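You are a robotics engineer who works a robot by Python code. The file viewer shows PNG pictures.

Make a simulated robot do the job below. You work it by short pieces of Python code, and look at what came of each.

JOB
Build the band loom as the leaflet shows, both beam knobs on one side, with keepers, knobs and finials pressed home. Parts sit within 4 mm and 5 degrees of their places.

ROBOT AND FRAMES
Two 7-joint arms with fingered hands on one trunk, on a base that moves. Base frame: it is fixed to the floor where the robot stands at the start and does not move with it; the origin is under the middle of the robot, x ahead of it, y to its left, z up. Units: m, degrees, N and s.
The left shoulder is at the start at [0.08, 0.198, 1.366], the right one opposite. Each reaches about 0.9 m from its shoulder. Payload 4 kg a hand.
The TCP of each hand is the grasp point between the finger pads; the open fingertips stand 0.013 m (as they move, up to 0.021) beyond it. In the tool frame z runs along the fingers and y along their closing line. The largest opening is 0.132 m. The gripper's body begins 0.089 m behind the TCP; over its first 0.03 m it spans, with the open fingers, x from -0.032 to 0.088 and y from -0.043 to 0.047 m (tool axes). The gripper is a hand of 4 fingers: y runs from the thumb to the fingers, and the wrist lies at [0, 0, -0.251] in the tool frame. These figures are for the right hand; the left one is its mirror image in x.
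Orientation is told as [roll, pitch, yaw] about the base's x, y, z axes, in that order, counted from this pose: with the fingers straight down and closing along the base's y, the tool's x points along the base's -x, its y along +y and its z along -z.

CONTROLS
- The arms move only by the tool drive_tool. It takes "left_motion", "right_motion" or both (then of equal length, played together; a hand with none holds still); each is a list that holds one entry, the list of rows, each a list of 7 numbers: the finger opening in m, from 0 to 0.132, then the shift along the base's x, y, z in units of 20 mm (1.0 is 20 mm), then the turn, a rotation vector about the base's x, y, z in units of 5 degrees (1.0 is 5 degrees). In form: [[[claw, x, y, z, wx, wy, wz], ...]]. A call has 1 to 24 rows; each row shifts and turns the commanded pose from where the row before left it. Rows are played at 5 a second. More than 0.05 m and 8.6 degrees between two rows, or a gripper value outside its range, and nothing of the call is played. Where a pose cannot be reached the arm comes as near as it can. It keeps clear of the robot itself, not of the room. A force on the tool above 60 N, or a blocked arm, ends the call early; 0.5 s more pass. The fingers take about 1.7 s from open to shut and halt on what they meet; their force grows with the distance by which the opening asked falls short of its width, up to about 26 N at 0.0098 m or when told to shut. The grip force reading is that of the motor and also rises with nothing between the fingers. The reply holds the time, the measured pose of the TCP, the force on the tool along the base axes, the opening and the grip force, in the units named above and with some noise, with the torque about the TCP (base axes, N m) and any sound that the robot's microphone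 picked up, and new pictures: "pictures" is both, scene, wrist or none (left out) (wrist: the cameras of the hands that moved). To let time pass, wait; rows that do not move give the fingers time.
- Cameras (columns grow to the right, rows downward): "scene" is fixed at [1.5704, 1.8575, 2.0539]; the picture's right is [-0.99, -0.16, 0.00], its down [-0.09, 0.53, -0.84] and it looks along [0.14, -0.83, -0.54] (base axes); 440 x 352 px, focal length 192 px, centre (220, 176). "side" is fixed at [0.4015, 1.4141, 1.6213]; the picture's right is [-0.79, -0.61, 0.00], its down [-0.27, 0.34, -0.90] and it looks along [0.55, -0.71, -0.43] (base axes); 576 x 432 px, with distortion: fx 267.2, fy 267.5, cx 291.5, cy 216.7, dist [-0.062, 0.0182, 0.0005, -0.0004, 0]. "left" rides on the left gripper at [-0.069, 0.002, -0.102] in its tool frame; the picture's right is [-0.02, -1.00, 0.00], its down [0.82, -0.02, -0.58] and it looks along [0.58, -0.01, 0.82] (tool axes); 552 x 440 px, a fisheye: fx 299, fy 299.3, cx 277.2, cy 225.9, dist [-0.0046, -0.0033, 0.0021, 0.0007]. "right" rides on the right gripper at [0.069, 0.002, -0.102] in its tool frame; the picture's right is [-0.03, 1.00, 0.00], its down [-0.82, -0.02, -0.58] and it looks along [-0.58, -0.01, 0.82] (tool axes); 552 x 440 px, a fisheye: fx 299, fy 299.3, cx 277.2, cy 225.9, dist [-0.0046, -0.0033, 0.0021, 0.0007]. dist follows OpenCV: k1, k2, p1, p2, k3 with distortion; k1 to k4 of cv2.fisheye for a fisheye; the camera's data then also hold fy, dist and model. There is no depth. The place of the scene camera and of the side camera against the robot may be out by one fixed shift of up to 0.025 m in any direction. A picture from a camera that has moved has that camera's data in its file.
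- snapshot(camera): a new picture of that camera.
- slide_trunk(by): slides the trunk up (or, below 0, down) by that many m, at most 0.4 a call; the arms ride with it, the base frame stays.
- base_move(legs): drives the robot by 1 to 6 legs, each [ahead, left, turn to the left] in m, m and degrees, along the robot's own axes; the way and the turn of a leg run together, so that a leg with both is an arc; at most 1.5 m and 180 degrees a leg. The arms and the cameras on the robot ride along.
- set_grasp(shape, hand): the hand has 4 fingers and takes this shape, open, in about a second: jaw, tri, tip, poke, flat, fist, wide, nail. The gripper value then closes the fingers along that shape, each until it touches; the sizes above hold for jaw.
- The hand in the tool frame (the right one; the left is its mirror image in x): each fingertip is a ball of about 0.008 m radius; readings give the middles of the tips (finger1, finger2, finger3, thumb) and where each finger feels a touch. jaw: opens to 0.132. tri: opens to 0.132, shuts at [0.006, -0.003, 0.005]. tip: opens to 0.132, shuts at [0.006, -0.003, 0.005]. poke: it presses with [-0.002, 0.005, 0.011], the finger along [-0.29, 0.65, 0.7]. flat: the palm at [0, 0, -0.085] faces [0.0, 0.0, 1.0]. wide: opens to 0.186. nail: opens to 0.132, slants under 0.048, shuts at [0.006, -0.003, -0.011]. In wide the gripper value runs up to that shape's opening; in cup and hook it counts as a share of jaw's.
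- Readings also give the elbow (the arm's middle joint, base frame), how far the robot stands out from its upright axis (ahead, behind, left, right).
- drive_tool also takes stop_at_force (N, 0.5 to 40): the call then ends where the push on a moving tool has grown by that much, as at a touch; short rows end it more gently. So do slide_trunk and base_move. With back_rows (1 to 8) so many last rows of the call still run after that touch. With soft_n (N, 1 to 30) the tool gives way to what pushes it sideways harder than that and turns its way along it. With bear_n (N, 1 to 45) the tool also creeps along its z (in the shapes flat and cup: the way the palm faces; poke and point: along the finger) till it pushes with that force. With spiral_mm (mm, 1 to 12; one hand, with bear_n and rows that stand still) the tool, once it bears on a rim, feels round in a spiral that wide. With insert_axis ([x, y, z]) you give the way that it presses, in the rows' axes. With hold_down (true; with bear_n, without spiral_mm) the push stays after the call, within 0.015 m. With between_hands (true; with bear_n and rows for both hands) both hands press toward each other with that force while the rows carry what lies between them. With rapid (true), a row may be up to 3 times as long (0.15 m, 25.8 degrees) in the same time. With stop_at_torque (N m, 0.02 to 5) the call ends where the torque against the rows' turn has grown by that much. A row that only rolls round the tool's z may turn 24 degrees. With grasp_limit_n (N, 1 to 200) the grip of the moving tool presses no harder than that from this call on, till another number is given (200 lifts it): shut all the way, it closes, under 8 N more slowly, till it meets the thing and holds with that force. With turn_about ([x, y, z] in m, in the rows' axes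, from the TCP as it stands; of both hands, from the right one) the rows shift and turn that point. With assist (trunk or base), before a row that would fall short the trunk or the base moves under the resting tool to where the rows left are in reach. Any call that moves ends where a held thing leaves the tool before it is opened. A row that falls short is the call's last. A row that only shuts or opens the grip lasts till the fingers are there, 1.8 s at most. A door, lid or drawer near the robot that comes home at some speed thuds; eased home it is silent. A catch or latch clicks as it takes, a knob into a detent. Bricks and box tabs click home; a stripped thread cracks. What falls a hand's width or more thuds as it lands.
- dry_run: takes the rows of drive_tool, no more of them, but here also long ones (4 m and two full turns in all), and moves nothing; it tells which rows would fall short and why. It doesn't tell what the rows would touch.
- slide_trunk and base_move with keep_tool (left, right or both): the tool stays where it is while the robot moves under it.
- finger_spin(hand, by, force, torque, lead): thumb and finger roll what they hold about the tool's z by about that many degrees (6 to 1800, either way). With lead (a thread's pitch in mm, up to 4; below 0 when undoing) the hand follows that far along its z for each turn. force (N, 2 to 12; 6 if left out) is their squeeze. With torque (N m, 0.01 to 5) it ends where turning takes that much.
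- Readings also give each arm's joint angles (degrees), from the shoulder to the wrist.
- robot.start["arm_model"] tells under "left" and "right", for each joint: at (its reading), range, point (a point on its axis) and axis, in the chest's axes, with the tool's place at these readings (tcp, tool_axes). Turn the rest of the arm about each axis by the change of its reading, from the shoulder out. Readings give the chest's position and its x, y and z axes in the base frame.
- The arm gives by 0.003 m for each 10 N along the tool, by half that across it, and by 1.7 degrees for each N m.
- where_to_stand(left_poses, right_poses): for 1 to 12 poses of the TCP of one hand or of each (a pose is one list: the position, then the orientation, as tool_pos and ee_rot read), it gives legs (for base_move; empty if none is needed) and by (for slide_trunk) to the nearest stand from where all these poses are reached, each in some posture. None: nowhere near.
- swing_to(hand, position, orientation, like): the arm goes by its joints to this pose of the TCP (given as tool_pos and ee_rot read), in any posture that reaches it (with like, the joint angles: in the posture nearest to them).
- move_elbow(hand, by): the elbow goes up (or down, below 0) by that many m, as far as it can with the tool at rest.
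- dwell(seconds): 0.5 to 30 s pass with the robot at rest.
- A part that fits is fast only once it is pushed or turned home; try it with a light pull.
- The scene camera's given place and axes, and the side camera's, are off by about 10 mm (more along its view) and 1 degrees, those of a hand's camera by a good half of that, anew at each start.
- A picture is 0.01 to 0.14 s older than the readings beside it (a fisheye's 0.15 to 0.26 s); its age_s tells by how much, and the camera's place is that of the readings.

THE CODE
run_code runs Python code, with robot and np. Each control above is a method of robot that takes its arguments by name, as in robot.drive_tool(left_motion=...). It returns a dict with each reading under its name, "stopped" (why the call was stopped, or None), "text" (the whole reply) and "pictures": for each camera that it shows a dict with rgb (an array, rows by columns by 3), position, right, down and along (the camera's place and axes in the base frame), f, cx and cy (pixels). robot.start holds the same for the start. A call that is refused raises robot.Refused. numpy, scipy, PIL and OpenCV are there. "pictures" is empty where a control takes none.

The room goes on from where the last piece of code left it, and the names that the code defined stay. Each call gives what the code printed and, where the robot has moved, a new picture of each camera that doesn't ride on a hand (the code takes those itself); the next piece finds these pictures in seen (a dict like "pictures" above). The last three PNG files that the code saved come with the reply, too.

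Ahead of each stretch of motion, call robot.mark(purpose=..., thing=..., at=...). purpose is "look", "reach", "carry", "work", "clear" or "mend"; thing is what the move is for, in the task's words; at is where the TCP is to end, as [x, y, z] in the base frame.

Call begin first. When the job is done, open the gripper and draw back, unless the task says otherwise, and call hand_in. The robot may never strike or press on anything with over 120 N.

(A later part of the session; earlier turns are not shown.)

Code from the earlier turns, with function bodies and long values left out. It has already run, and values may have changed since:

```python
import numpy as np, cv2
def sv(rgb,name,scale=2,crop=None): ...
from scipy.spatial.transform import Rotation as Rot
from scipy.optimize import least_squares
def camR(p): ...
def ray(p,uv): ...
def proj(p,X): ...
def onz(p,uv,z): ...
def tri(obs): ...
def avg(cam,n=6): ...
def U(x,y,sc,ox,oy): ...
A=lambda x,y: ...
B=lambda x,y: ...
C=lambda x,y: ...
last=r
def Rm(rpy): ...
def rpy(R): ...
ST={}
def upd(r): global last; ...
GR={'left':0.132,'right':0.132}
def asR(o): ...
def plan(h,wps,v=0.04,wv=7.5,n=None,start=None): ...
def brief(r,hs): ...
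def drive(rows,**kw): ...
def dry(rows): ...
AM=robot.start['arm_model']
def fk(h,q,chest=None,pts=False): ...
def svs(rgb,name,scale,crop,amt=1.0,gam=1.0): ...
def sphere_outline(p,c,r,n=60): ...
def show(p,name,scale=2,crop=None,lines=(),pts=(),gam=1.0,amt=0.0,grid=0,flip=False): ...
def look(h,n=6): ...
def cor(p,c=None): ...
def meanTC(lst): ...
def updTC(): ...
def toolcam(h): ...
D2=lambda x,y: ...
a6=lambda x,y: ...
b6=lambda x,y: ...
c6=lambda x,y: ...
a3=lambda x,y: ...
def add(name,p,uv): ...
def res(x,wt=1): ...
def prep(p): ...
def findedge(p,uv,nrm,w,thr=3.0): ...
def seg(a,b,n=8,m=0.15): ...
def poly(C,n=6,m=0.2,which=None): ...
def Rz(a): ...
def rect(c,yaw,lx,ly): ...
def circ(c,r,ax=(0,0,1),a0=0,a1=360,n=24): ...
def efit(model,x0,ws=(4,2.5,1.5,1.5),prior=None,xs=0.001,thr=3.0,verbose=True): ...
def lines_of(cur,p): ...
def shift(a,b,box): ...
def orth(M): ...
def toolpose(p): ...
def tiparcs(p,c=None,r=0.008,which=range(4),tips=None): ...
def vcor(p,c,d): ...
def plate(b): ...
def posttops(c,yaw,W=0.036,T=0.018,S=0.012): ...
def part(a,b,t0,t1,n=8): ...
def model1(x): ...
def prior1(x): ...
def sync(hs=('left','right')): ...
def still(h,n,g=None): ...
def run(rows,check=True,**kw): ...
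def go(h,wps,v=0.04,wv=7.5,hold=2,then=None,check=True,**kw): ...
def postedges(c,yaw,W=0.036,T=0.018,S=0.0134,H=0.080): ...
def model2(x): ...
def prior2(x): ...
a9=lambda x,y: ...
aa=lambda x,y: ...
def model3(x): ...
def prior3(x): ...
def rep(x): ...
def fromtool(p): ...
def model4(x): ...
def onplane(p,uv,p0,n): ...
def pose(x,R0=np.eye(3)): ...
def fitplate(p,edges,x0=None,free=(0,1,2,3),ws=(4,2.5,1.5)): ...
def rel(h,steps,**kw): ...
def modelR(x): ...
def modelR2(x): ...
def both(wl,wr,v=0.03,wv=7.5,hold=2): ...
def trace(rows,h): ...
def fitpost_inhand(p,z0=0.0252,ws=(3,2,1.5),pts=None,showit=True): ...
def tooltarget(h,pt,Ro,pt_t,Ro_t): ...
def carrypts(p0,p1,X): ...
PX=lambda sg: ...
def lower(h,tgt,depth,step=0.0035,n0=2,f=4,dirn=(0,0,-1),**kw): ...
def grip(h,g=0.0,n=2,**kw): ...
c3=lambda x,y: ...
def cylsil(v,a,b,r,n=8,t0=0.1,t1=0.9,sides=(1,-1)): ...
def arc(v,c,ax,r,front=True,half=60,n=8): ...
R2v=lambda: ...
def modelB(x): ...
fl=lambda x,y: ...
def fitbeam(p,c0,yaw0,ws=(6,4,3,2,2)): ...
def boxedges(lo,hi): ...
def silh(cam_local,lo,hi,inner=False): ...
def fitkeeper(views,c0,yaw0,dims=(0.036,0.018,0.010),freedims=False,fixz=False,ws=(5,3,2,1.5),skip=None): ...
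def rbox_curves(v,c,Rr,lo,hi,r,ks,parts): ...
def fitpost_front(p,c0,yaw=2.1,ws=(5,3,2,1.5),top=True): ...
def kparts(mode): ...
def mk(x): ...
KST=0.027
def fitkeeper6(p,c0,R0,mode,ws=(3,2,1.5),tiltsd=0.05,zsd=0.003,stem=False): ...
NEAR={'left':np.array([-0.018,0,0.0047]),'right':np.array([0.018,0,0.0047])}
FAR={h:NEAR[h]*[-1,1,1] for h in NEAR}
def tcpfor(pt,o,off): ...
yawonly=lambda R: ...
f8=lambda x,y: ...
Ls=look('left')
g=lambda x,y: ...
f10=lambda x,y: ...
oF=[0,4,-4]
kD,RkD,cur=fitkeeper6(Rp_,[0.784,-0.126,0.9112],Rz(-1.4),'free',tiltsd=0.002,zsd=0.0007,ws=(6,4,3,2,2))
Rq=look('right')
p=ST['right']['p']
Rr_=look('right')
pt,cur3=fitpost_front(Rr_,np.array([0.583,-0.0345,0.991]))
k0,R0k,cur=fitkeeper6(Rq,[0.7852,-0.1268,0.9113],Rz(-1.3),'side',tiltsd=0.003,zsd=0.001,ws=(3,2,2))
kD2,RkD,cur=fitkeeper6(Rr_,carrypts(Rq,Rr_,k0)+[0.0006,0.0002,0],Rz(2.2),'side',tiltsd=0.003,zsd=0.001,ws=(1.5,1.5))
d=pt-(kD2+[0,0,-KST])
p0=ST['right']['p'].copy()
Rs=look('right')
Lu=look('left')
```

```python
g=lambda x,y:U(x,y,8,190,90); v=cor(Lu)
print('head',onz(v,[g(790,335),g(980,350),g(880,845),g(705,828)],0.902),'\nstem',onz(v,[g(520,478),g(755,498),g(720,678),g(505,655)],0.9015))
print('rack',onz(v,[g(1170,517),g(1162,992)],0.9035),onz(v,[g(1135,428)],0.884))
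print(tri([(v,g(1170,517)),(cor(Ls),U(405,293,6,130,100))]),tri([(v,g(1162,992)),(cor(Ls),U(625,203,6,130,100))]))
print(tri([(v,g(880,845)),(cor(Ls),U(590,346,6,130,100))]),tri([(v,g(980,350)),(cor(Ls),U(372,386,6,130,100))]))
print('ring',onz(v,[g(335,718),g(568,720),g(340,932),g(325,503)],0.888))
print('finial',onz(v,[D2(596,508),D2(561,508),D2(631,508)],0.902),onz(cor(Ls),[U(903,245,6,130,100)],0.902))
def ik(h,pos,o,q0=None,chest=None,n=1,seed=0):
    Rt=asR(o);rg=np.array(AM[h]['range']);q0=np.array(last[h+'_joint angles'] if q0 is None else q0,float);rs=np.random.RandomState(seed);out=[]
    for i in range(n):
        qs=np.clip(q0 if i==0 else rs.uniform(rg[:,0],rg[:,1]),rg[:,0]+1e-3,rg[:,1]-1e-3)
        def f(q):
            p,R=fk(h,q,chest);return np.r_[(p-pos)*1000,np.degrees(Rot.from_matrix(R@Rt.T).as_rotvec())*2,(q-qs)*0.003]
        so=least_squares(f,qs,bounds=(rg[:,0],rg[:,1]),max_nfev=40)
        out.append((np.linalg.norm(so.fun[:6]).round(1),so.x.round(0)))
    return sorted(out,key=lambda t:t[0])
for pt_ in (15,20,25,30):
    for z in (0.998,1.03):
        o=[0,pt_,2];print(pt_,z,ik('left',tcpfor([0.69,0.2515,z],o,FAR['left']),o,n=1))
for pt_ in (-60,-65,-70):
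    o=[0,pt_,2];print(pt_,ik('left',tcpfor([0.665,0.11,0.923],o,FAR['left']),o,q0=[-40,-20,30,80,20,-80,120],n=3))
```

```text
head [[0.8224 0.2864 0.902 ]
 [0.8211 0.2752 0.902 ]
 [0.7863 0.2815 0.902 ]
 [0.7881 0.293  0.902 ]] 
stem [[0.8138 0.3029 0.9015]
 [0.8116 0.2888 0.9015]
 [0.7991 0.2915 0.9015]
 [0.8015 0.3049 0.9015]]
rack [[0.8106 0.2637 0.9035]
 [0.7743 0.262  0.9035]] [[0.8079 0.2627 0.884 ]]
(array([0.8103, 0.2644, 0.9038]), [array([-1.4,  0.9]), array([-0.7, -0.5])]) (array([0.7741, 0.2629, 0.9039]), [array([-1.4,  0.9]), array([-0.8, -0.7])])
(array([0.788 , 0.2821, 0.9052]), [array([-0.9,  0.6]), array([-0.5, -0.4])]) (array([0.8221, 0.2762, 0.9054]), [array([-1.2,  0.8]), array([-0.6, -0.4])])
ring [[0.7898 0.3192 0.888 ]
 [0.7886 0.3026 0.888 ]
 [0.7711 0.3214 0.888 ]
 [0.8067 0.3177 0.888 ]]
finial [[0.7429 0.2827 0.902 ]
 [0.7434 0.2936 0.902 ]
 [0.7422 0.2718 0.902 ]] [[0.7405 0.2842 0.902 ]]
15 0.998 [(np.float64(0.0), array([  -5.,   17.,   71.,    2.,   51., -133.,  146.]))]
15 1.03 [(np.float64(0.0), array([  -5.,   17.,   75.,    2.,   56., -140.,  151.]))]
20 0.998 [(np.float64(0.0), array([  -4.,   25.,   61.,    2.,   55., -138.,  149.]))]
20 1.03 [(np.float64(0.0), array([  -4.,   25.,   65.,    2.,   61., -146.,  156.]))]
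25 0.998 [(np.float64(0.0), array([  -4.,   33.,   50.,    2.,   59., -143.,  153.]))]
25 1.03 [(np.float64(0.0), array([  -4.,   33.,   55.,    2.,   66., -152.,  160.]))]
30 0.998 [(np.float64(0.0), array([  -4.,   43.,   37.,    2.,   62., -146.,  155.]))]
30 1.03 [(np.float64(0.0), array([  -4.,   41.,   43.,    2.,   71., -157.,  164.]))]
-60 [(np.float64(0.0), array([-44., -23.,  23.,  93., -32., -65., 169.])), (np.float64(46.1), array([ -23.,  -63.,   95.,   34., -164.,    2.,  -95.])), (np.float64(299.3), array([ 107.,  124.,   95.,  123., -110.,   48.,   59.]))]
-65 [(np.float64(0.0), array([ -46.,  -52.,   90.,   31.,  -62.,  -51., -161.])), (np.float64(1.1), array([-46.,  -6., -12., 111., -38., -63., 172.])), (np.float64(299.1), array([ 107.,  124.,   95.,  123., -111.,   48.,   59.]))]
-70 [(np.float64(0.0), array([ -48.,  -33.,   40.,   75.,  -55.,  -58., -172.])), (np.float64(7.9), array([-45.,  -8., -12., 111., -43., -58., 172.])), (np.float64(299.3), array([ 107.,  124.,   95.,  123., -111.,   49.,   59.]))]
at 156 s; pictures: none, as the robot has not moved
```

```python
def coarse(h,wps,start=None):
    p,R=(ST[h]['p'],ST[h]['R']) if start is None else start; rows=[]
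    for w in wps:
        R2_=asR(w[1]); rows.append([0.04,*((np.array(w[0])-p)/0.02),*(np.degrees(Rot.from_matrix(R2_@R.T).as_rotvec())/5)]); p=np.array(w[0]);R=R2_
    return rows
def dryw(h,wps): return dry({h:coarse(h,wps)})
for az,yk in ((2,0.1225),(-10,0.1225),(-20,0.0525)):
  for pk in (-70,-66):
    K=np.array([0.79,yk,0.9135]); o1=[0,0,az-90];o2=[0,pk,az];o3=[0,pk+90,2]
    w=[(tcpfor([0.81,0.29,0.898],oF,NEAR['left']),oF),(tcpfor([0.80,0.25,0.95],oF,NEAR['left']),oF),(tcpfor(K+[0.007,0,0.003],o1,NEAR['left']),o1),(tcpfor(K+[0.007,0,0.05],o1,NEAR['left']),o1),
       (tcpfor(K+[-0.02,0,0.04],o2,FAR['left']),o2),(tcpfor(K,o2,FAR['left']),o2),(tcpfor(K+[0,0,0.06],o2,FAR['left']),o2),(tcpfor([0.72,0.2,1.04],[0,0,0],FAR['left']),[0,0,0]),(tcpfor([0.69,0.2515,1.025],o3,FAR['left']),o3),(tcpfor([0.69,0.2515,0.996],o3,FAR['left']),o3)]
    print(az,pk,dryw('left',w))
```

```text
2 -70 every row is in reach
2 -66 every row is in reach
-10 -70 every row is in reach
-10 -66 every row is in reach
-20 -70 every row is in reach
-20 -66 every row is in reach
at 156 s; pictures: scene, side
```

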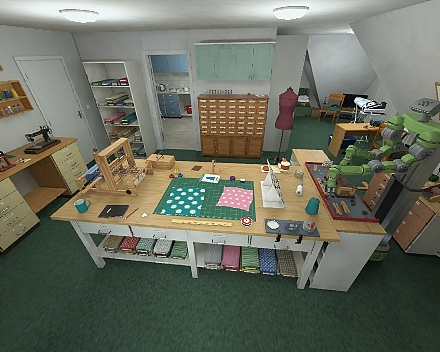

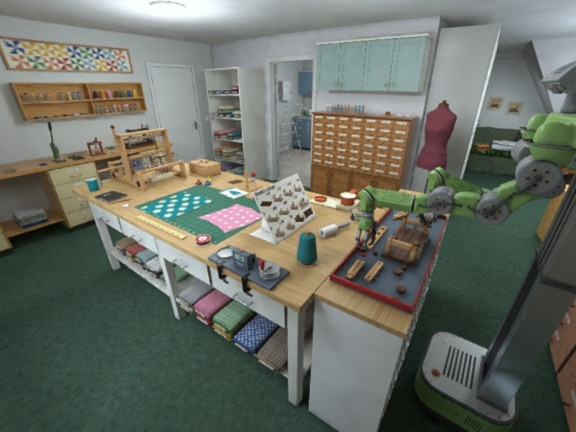

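```python
import inspect
La=look('left'); show(La,'a.png',2,flip=True,amt=0.6)
Ra=look('right'); show(Ra,'b.png',2,amt=0.6)
S=avg('side'); show(S,'c.png',4,crop=(150,100,400,300),amt=0.5)
print(last['text'])
```

```text
time_s: 156.3
left_tool_pos: [0.793, 0.2925, 0.9393]
left_ee_rot: [0.0, 4.2, -4.2]
left_force: [0.7, -0.2, 0.2]
left_ft_torque: [0.02, -0.02, -0.04]
left_gripper_width: 0.0418
left_grip_force: 0.0
left_shape: tri
left_fingertips: [[-0.0181, 0.0299, 0.0055], [0.0187, 0.0288, 0.0062], [0.0183, -0.0295, 0.0052], [-0.0187, -0.029, 0.0062]]
left_joint angles: [-0.8, 30.3, 42.7, 13.4, 35.3, -110.0, 122.0]
left_elbow: [0.5064, 0.2934, 1.2471]
right_tool_pos: [0.5844, -0.0155, 0.9994]
right_ee_rot: [-0.2, 0.1, 92.2]
right_force: [-0.1, -0.1, 1.9]
right_ft_torque: [-0.05, 0.03, -0.01]
right_gripper_width: 0.0093
right_grip_force: 16.3
right_shape: jaw
right_fingertips: [[0.0186, 0.0138, 0.0054], [-0.0186, 0.0029, 0.0034], [-0.0185, -0.0071, 0.0037], [0.0181, -0.0139, 0.0042]]
right_touch: [[0.0175, 0.0091, 0.0048], -, -, [0.0181, -0.0096, 0.0043]]
right_joint angles: [-14.1, -38.3, 83.6, 64.5, 124.8, 141.5, -43.1]
right_elbow: [0.2894, -0.0881, 1.1824]
right joints allow a turn about the tool's z of: [230.0, -130.0]
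trunk travel left (down, up): [-0.816, 0.024]
robot x, y, heading: [0.1749, 0.0961, 0.3]
stands out: [0.727, 0.275, 0.275, 0.288]
chest position: [0.1738, 0.0999, 1.4061]
chest axes: [[1.0, 0.0018, -0.0022], [-0.0018, 1.0, -0.0001], [0.0022, 0.0001, 1.0]]
heard: snap
stops so far: 1
stopped in row 13 (right hand): the force on the tool changed by as much as was asked; the commanded pose now lies on the row's line, as far along as the tool got
at 156 s; pictures: a.png, b.png, c.png
```

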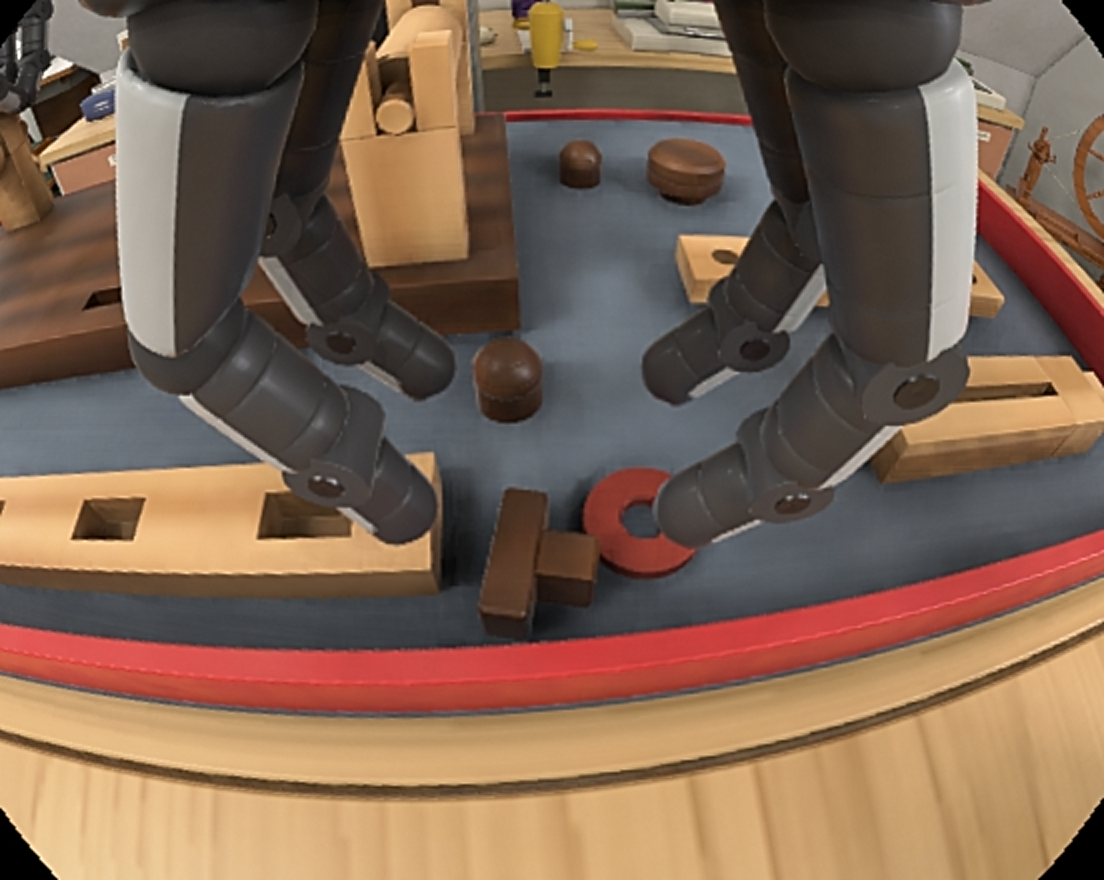

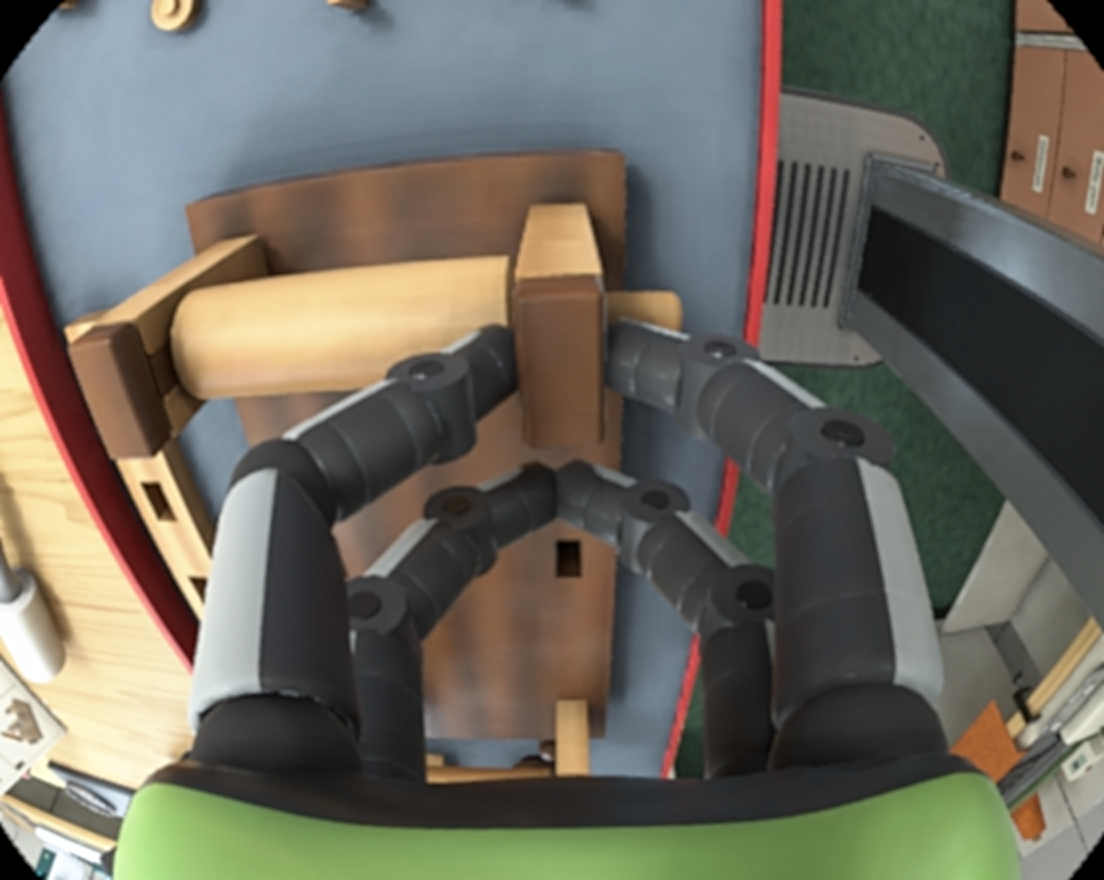

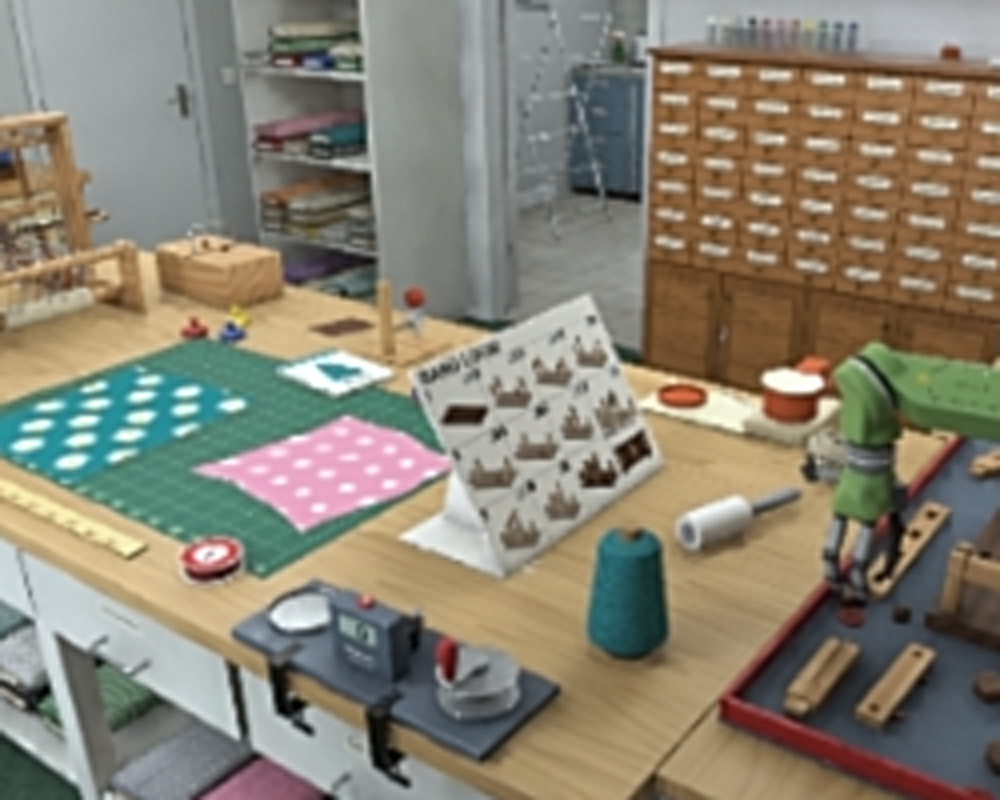

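```python
v=cor(La)
print('rack end',onz(v,np.array([fl(434,453),fl(433,568),fl(100,471),fl(100,568)]),0.9035))
print('head',onz(v,np.array([fl(503,489),fl(547,491),fl(531,615),fl(479,612)]),0.902))
print('stem',onz(v,np.array([fl(543,531),fl(598,535),fl(595,569),fl(538,567)]),0.9015))
show(La,'a.png',6,crop=(190,100,360,230),flip=True,amt=0.6)
wr=[([0.585,-0.022,1.022],[0,0,90],0.04),([0.615,-0.06,1.06],[0,0,70],0.045),([0.67,-0.12,1.12],[0,0,10],0.05)]
print(dryw('right',[(w[0],w[1]) for w in wr]))
```

```text
rack end [[0.7749 0.2624 0.9035]
 [0.81   0.2642 0.9035]
 [0.7787 0.1468 0.9035]
 [0.8136 0.1623 0.9035]]
head [[0.7865 0.2814 0.902 ]
 [0.7877 0.293  0.902 ]
 [0.8223 0.2876 0.902 ]
 [0.8212 0.2754 0.902 ]]
stem [[0.7994 0.2914 0.9015]
 [0.8014 0.3052 0.9015]
 [0.8108 0.3036 0.9015]
 [0.8095 0.2897 0.9015]]
right hand would fall short: row 3 (row 3: joint 3, 6 at its end (1 is at the shoulder); short by 0.025 m and 15.0 degrees; no clear posture reaches the last pose from here; it does with the base 0.0 m ahead and 0.1 to the left; it does with the tool turned by [-15.0, -3.0, 0.0] degrees about the base axes; with assist the robot looks for a place from which the rows are in reach)
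at 156 s; pictures: scene, side, a.png
```

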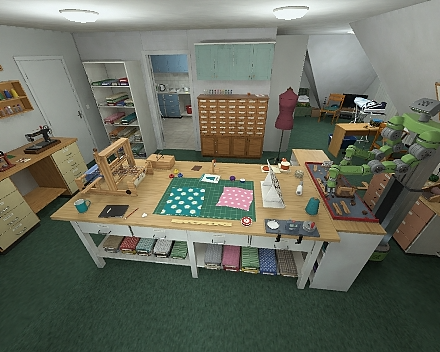

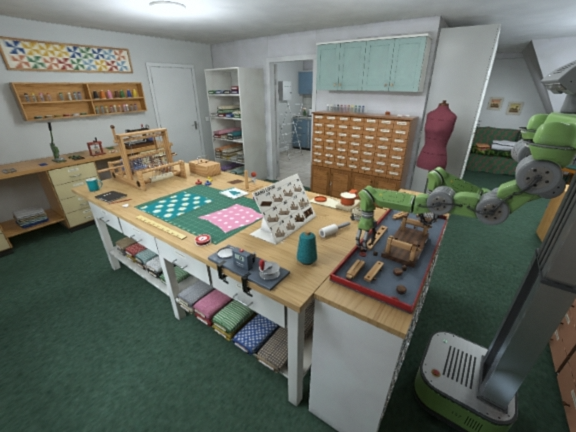

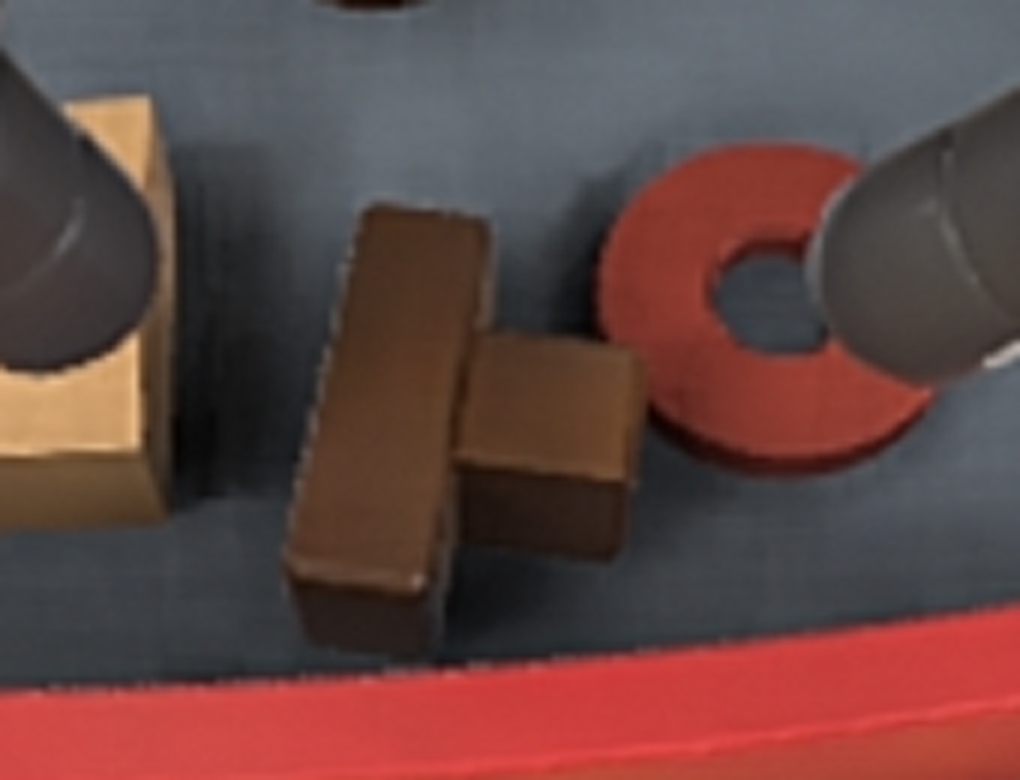

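```python
for tgt in [([0.70,-0.16,1.08],[0,0,45]),([0.72,-0.14,1.09],[0,0,20]),([0.72,-0.12,1.10],[0,-15,10]),([0.70,-0.18,1.08],[0,0,10])]:
    wr=[([0.585,-0.022,1.02],[0,0,90]),([0.625,-0.06,1.05],[0,0,75]),tgt]
    print(tgt,dryw('right',wr)[:300])
```

```text
([0.7, -0.16, 1.08], [0, 0, 45]) every row is in reach
([0.72, -0.14, 1.09], [0, 0, 20]) every row is in reach
([0.72, -0.12, 1.1], [0, -15, 10]) every row is in reach
([0.7, -0.18, 1.08], [0, 0, 10]) every row is in reach
at 156 s; pictures: scene, side
```

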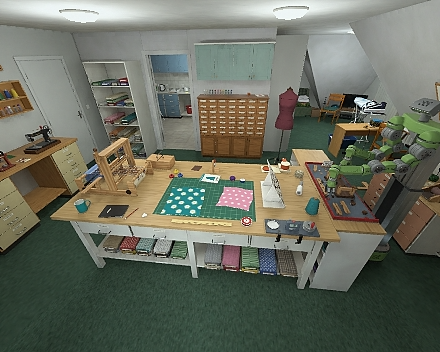

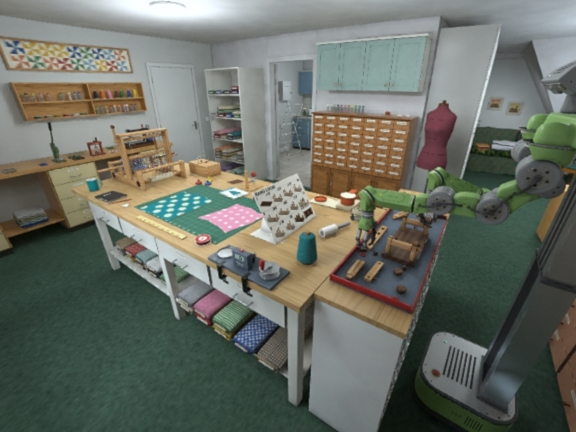

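```python
robot.mark(purpose="clear",thing="keeper",at=[0.71,-0.17,1.085])
rows=still('right',1,0.036)
GR['right']=0.036
rows+=plan('right',[([0.585,-0.02,1.022],[0,0,91],0.04),([0.625,-0.06,1.05],[0,0,75],0.045),([0.71,-0.17,1.085],[0,0,20],0.05)],v=0.035)+still('right',1,0.05)
r=run({'right':rows})
oK=[0,4,-9]; dK=np.array([np.cos(np.radians(81)),np.sin(np.radians(81)),0]); H=np.array([0.8039,0.2784,0.0])
half=0.0255
c0=H+dK*(half-0.0070)+[0,0,0.917]
tp=tcpfor(c0,oK,NEAR['left']); print(tp)
robot.mark(purpose="mend",thing="fallen keeper",at=tp.tolist())
r=go('left',[(tp,oK,0.036)],v=0.012,hold=2)
print(r['left_fingertips'])
Lb=look('left'); v=cor(Lb)
show(Lb,'a.png',5,crop=(170,90,380,260),flip=True,amt=0.6)
Rq=look('right'); show(Rq,'b.png',2,amt=0.6,flip=True)
```

```text
t 161.6 stopped: None
  right p [0.7101, -0.1693, 1.0841] rot [0.2, -0.3, 20.1] F [-0.7, 0.4, 0.8] T [0.0, 0.01, -0.02] w 0.0494 gf 0.1 j [9.2, -2.4, 79.7, 36.5, 118.7, 149.9, -0.8]
  > right joints allow a turn about the tool's z of: [180.0, -180.0]
  > stops so far: 1
  cam-tool right [ 0.7091 -0.169   1.0838] [ 0.29 -0.4  20.08]
[0.7894 0.2994 0.9229]
t 162.7 stopped: None
  left p [0.7892, 0.2983, 0.9213] rot [0.1, 3.9, -9.0] F [-0.5, 0.9, -0.8] T [0.03, 0.01, 0.02] w 0.037 gf 0.0 j [-0.2, 29.1, 37.9, 17.8, 33.5, -107.3, 115.4]
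  > left_mean force: [0.05, 0.15, -0.44]
  > right_mean force: [-0.1, -0.3, -0.21]
  > left joints allow a turn about the tool's z of: [290.0, -60.0]
  > stops so far: 1
  cam-tool left [0.7885 0.2997 0.9225] [ 0.2  4.  -9. ]
[[-0.0182, 0.026, 0.0048], [0.0185, 0.026, 0.0046], [0.0183, -0.0257, 0.0048], [-0.0193, -0.0265, 0.0047]]
at 163 s; pictures: scene, side, a.png, b.png
```

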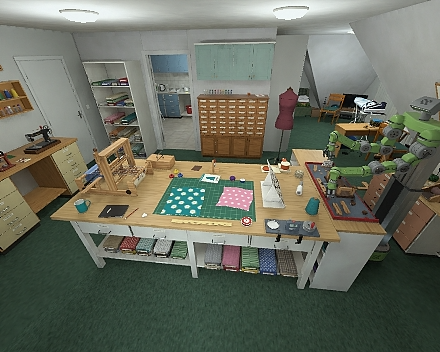

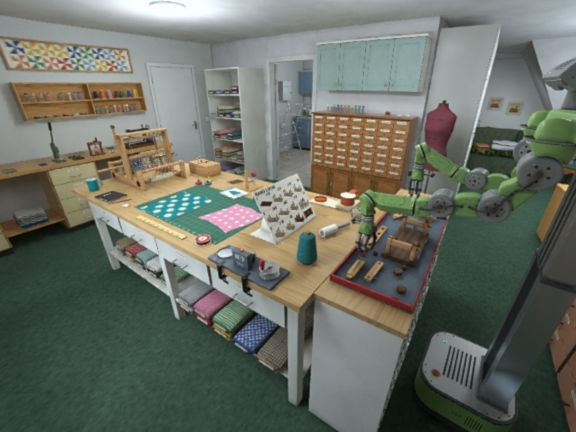

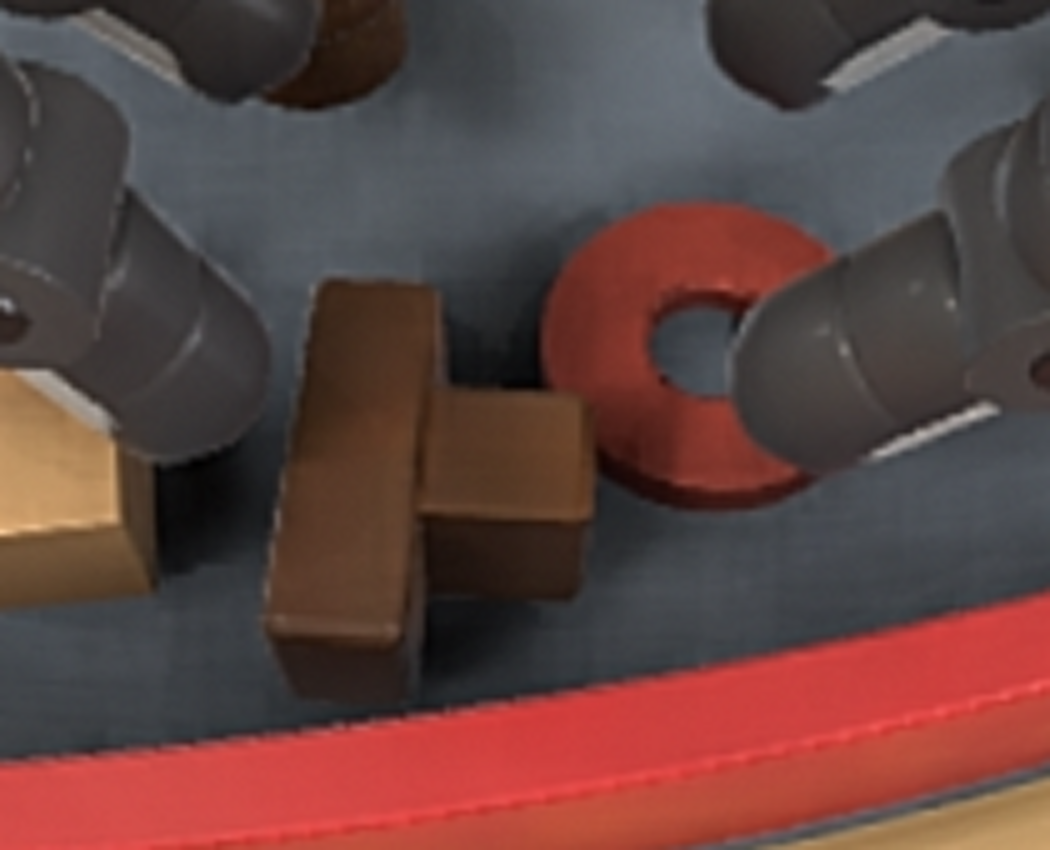

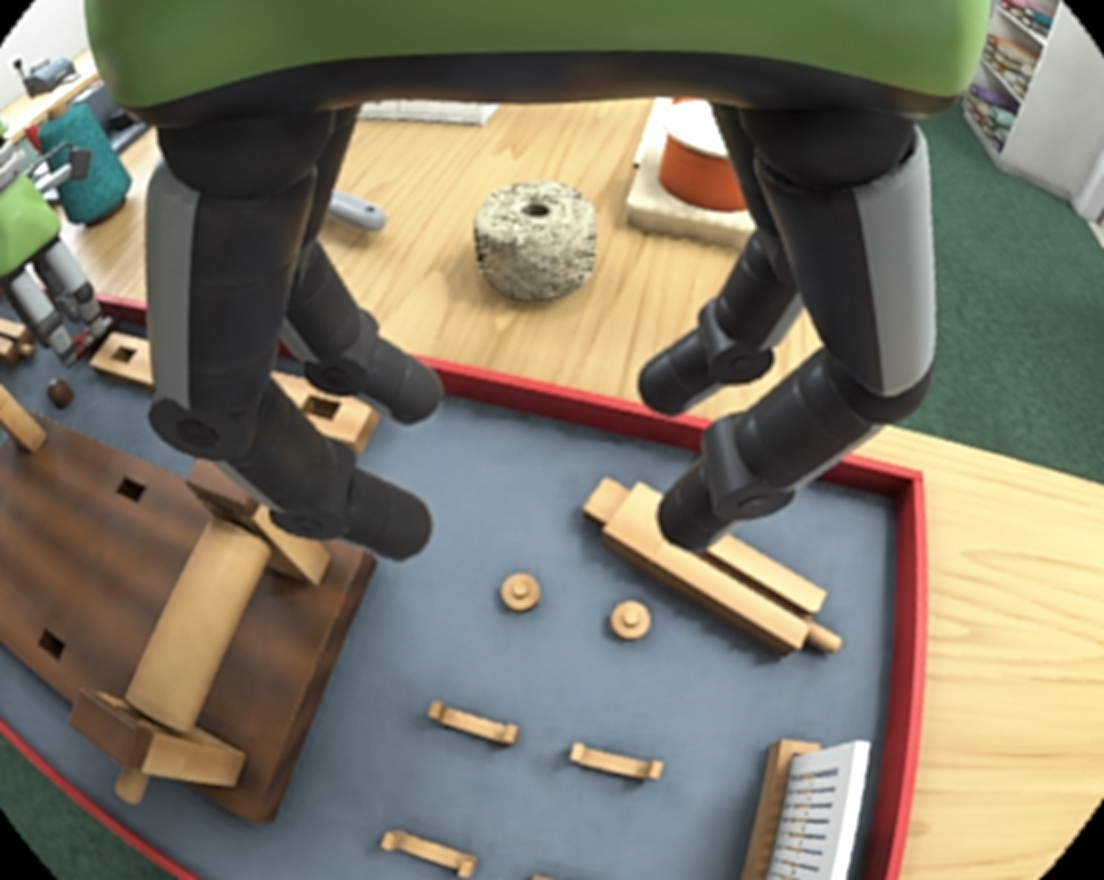

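```python
def FU(x,y,sc,crop):  # px from a flipped crop
    W=(crop[2]-crop[0])*sc;Hh=(crop[3]-crop[1])*sc
    return U(W-1-x,Hh-1-y,sc,crop[0],crop[1])
cr=(170,90,380,260)
hd=onz(v,np.array([FU(*q,5,cr) for q in[(316,281),(440,283),(402,640),(264,637)]]),0.902);print(hd)
print(onz(v,np.array([FU(*q,5,cr) for q in[(432,390),(590,395),(588,520),(420,515)]]),0.9015))
print(onz(v,np.array([FU(116,525,5,cr)]),0.9035))
def balls(h,r=None):
    r=r or last; return np.array(r[h+'_fingertips'])@ST[h]['R'].T+ST[h]['p']
B=balls('left');print(B)
def ballsil(v,c,r=0.008):
    d=c-v['position'];L=np.linalg.norm(d);d/=L;a=np.cross(d,[0.3,0.5,0.8]);a/=np.linalg.norm(a);b=np.cross(d,a);t=np.linspace(0,2*np.pi,40)
    rr=r*np.sqrt(1-(r/L)**2);return proj(v,c-d*r*r/L+rr*(np.cos(t)[:,None]*a+np.sin(t)[:,None]*b))
show(Lb,'a.png',5,crop=cr,flip=True,amt=0.6,lines=[ballsil(v,c) for c in B])
```

```text
[[0.7859 0.2822 0.902 ]
 [0.7876 0.2937 0.902 ]
 [0.8224 0.2868 0.902 ]
 [0.821  0.2756 0.902 ]]
[[0.7988 0.2918 0.9015]
 [0.8011 0.3056 0.9015]
 [0.8133 0.3035 0.9015]
 [0.811  0.2894 0.9015]]
[[0.8102 0.2636 0.9035]]
[[0.8102 0.3227 0.9166]
 [0.774  0.3284 0.9193]
 [0.7661 0.2773 0.9189]
 [0.803  0.2706 0.9164]]
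at 163 s; pictures: a.png
```

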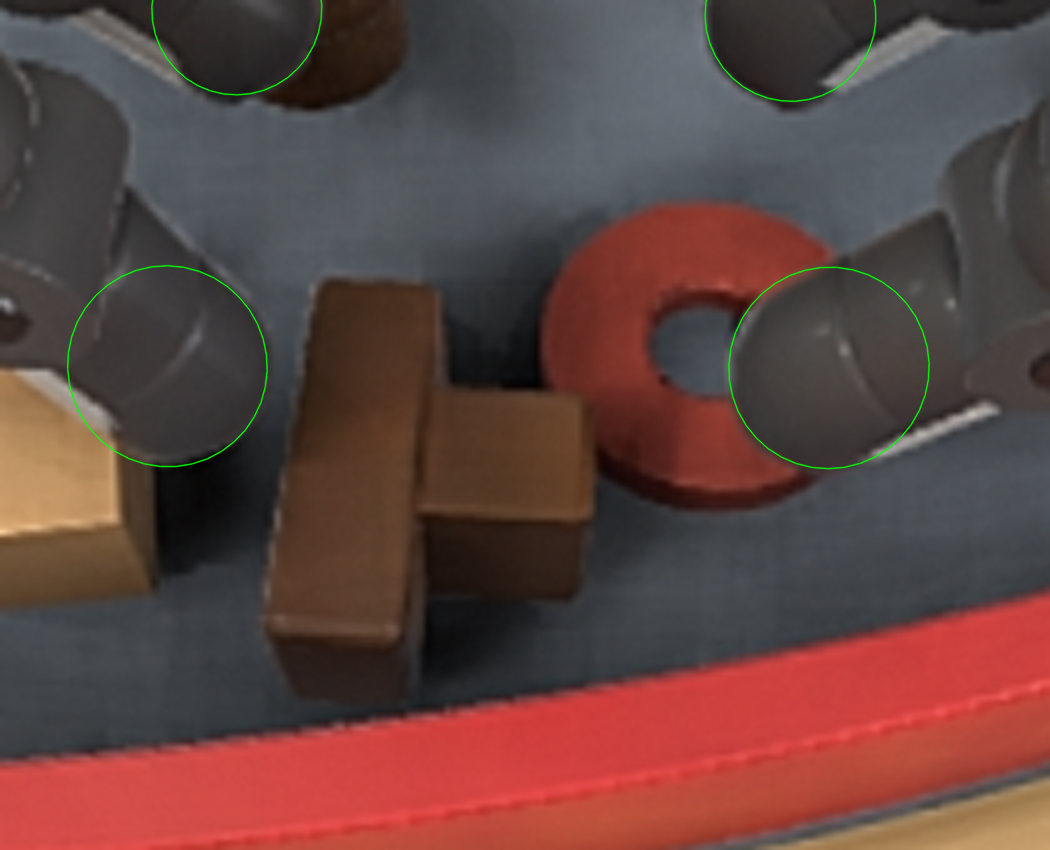

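```python
d0=np.array([0.8024,0.2722,0.9075])-B[3]
dP=np.array([np.cos(np.radians(78)),np.sin(np.radians(78)),0])
steps=[tuple(d0/3)]*3+[tuple(dP*0.013/4)]*4+[(0,0,0)]*2
r=rel('left',steps,stop_at_force=4)
B=balls('left');print(B, r.get('left_touch'))
Lc=look('left'); v=cor(Lc)
show(Lc,'a.png',5,crop=cr,flip=True,amt=0.6,lines=[ballsil(v,c) for c in B])
```

```text
t 164.6 stopped: None
  left p [0.792, 0.3129, 0.9124] rot [0.1, 4.0, -9.0] F [0.2, -0.6, -0.5] T [0.02, -0.04, 0.03] w 0.0373 gf 0.1 j [1.2, 31.4, 34.4, 17.3, 32.3, -105.0, 112.8]
  > left_mean force: [0.22, -0.43, 0.13]
  > right_mean force: [-0.1, -0.06, 0.61]
  > left joints allow a turn about the tool's z of: [290.0, -60.0]
  > stops so far: 1
  cam-tool left [0.791  0.3137 0.914 ] [ 0.11  3.95 -8.93]
[[0.8127 0.3366 0.908 ]
 [0.7765 0.3423 0.9107]
 [0.7687 0.2912 0.9104]
 [0.8056 0.2846 0.9079]] None
at 165 s; pictures: scene, side, a.png
```

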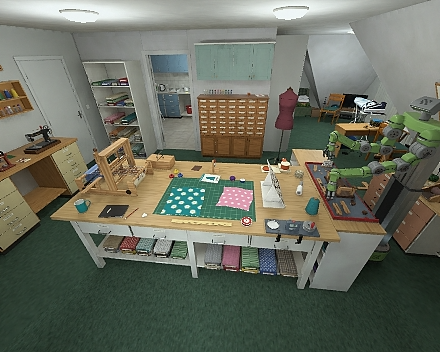

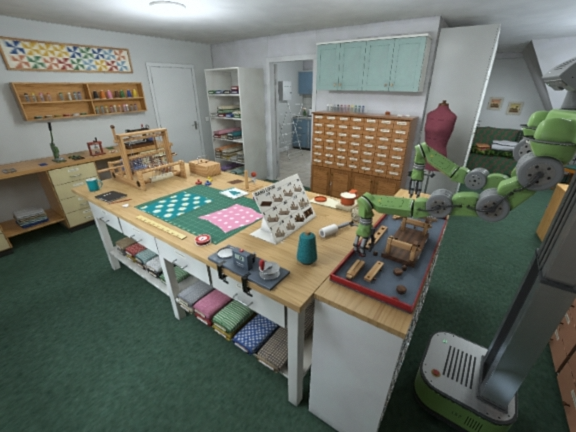

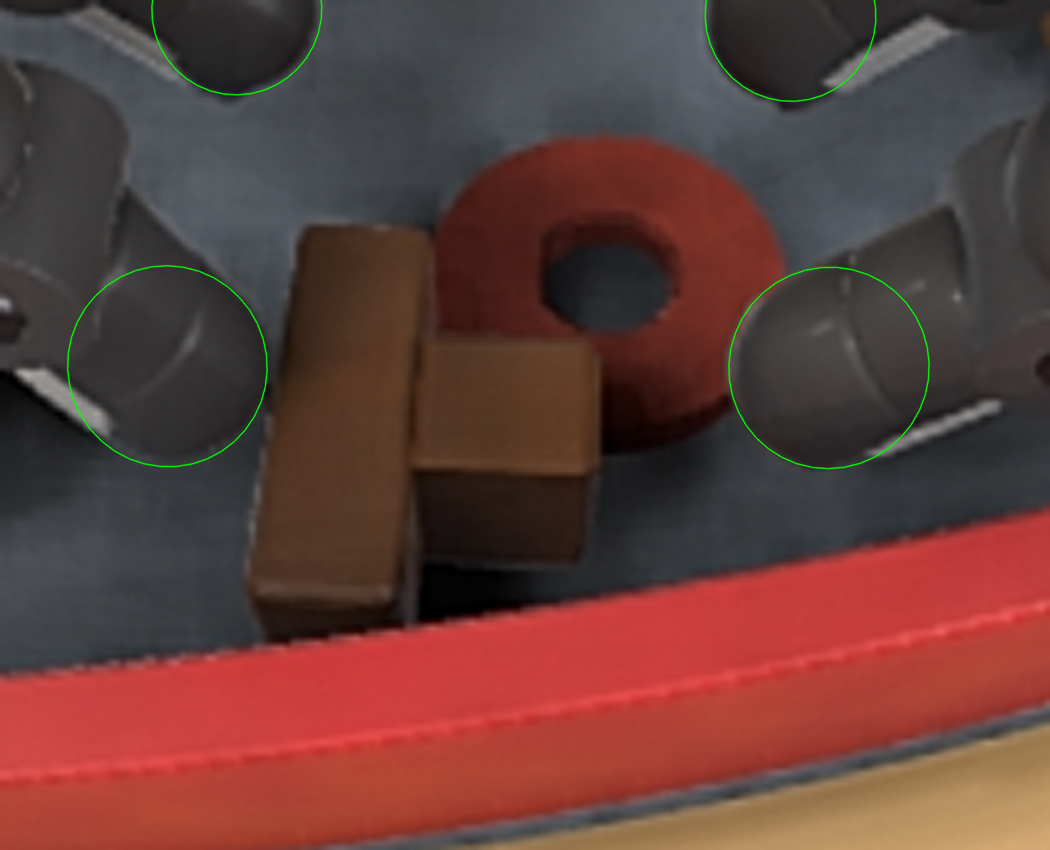

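```python
hd=onz(v,np.array([FU(*q,5,cr) for q in[(301,226),(434,229),(396,600),(247,594)]]),0.902);print(hd)
st=onz(v,np.array([FU(*q,5,cr) for q in[(425,338),(602,340),(594,472),(411,466)]]),0.9015);print(st)
Hc=(hd[0]+hd[3])/2; Se=(st[1]+st[2])/2; print(Hc,Se,np.degrees(np.arctan2(*(hd[3]-hd[0])[[1,0]])))
rg=onz(v,np.array([FU(*q,5,cr) for q in[(610,135),(435,240),(785,265),(608,272)]]),0.888);print(rg)
```

```text
[[0.7884 0.2956 0.902 ]
 [0.7903 0.3074 0.902 ]
 [0.825  0.3008 0.902 ]
 [0.8233 0.2895 0.902 ]]
[[0.8013 0.3054 0.9015]
 [0.8035 0.3202 0.9015]
 [0.8158 0.3175 0.9015]
 [0.8133 0.3031 0.9015]]
[0.8059 0.2925 0.902 ] [0.8096 0.3189 0.9015] -10.024593851566719
[[0.7698 0.3276 0.888 ]
 [0.7811 0.3079 0.888 ]
 [0.7888 0.342  0.888 ]
 [0.7872 0.3243 0.888 ]]
at 165 s; pictures: none, as the robot has not moved
```

```python
d0=np.array([0.8047,0.2824,0.897])-B[3]
steps=[(d0[0],d0[1],-0.002)]+[(0,0,(d0[2]+0.002)/3)]*3
r=rel('left',steps,stop_at_force=3)
if r['stopped'] is None:
    r=grip('left',0.0,2,grasp_limit_n=9)
B=balls('left');print(B, r.get('left_touch'))
Ld=look('left'); v=cor(Ld)
show(Ld,'a.png',5,crop=cr,flip=True,amt=0.6,lines=[ballsil(v,c) for c in B])
```

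```text
t 166.3 stopped: stopped in row 4 (left hand): the force on the tool changed by as much as was asked; the commanded pose now lies on the row's line, as far along as the tool got
  left p [0.7906, 0.3117, 0.902] rot [0.1, 4.0, -9.0] F [0.0, 0.8, 0.2] T [0.0, -0.02, -0.01] w 0.0374 gf 0.1 j [1.0, 32.2, 32.3, 17.2, 31.4, -103.0, 112.2]
  > left_touch: [[-0.0231, 0.0251, 0.0142], -, -, -]
  > left joints allow a turn about the tool's z of: [290.0, -60.0]
  > stops so far: 1
  > stopped in row 4 (left hand): the force on the tool changed by as much as was asked; the commanded pose now lies on the row's line, as far along as the tool got
  cam-tool left [0.79   0.3106 0.9046] [ 0.18  3.97 -8.89]
[[0.8117 0.3336 0.8986]
 [0.7755 0.3392 0.9014]
 [0.7677 0.2881 0.901 ]
 [0.8029 0.2818 0.8984]] [[-0.0231, 0.0251, 0.0142], None, None, None]
at 166 s; pictures: scene, side, a.png
```

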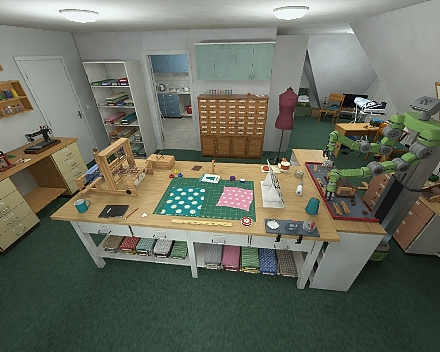

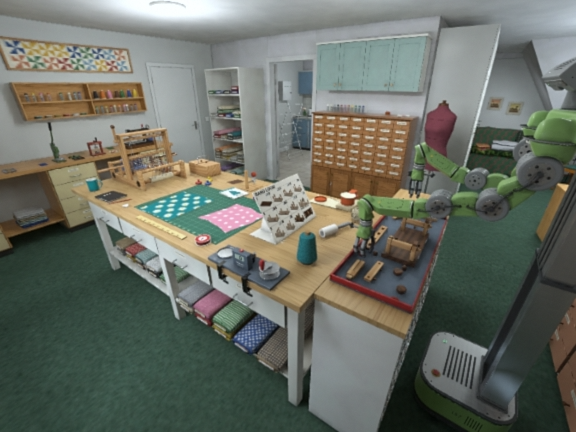

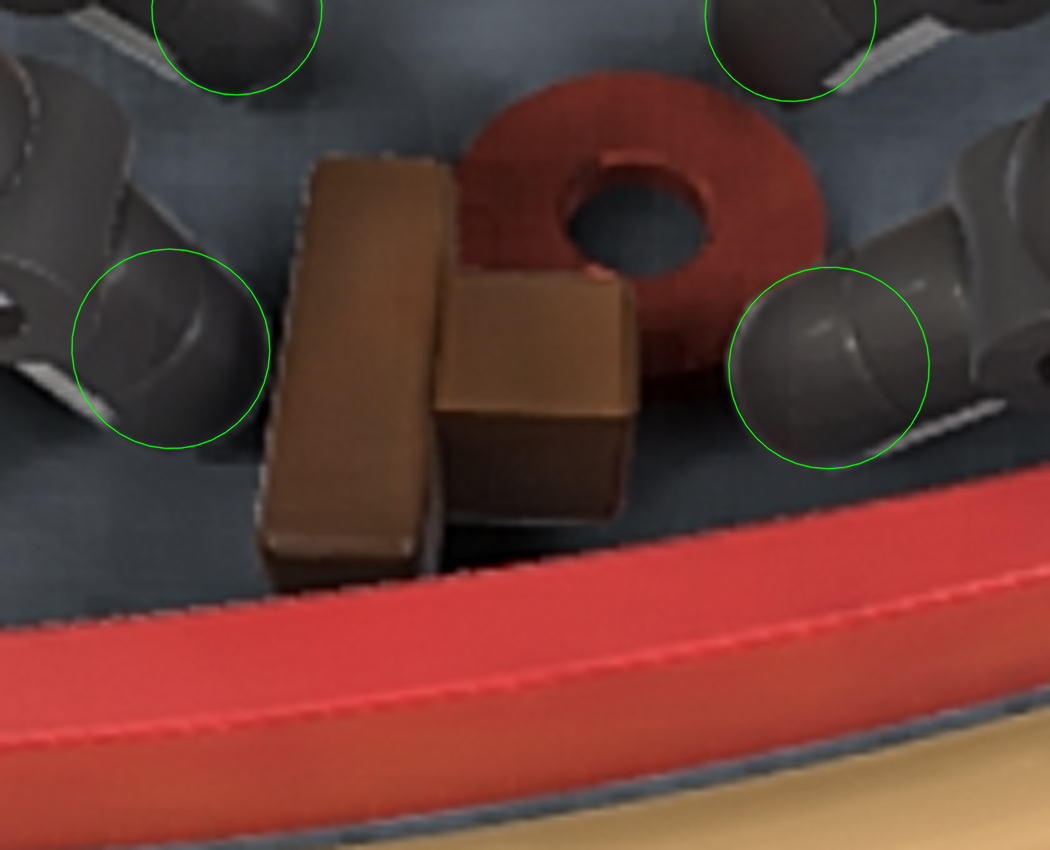

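```python
r=rel('left',[(0.0004,0,0.0015)])
r=grip('left',0.0,2,grasp_limit_n=9)
B=balls('left');print(B, r.get('left_touch'))
Le=look('left'); v=cor(Le)
show(Le,'a.png',5,crop=cr,flip=True,amt=0.6,lines=[ballsil(v,c) for c in B])
```

```text
t 167.6 stopped: None
  left p [0.79, 0.3112, 0.9049] rot [0.1, 4.0, -9.0] F [-0.7, -0.2, -1.5] T [-0.05, 0.05, -0.01] w 0.0374 gf 0.0 j [1.1, 31.5, 33.3, 17.3, 31.7, -103.6, 112.4]
  > left joints allow a turn about the tool's z of: [290.0, -60.0]
  > stops so far: 1
  cam-tool left [0.7904 0.3126 0.9066] [ 0.2   3.95 -8.99]
t 170.1 stopped: None
  left p [0.7902, 0.3117, 0.9041] rot [0.1, 4.0, -9.0] F [-0.7, 1.0, 1.8] T [0.02, 0.0, -0.01] w 0.018 gf 9.0 j [1.0, 31.8, 33.0, 17.2, 31.6, -103.5, 112.4]
  > left_mean force: [-0.11, 0.29, 0.22]
  > left_touch: [[-0.0155, 0.0162, 0.0122], [0.0146, 0.0161, 0.0116], -, [-0.018, -0.015, 0.0062]]
  > right_mean force: [0.0, -0.02, 0.08]
  > left joints allow a turn about the tool's z of: [290.0, -60.0]
  > stops so far: 1
  cam-tool left [0.7905 0.3116 0.9064] [ 0.17  3.9  -8.9 ]
[[-0.0181, 0.0187, 0.0053], [0.0181, 0.0181, 0.0053], [0.0175, 0.0063, 0.0003], [-0.019, -0.02, 0.0053]]
[[0.8109 0.3274 0.9   ]
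 [0.7751 0.3324 0.9024]
 [0.7742 0.3206 0.9073]
 [0.8058 0.289  0.8998]] [[-0.0155, 0.0162, 0.0122], [0.0146, 0.0161, 0.0116], None, [-0.018, -0.015, 0.0062]]
at 170 s; pictures: scene, side, a.png
```

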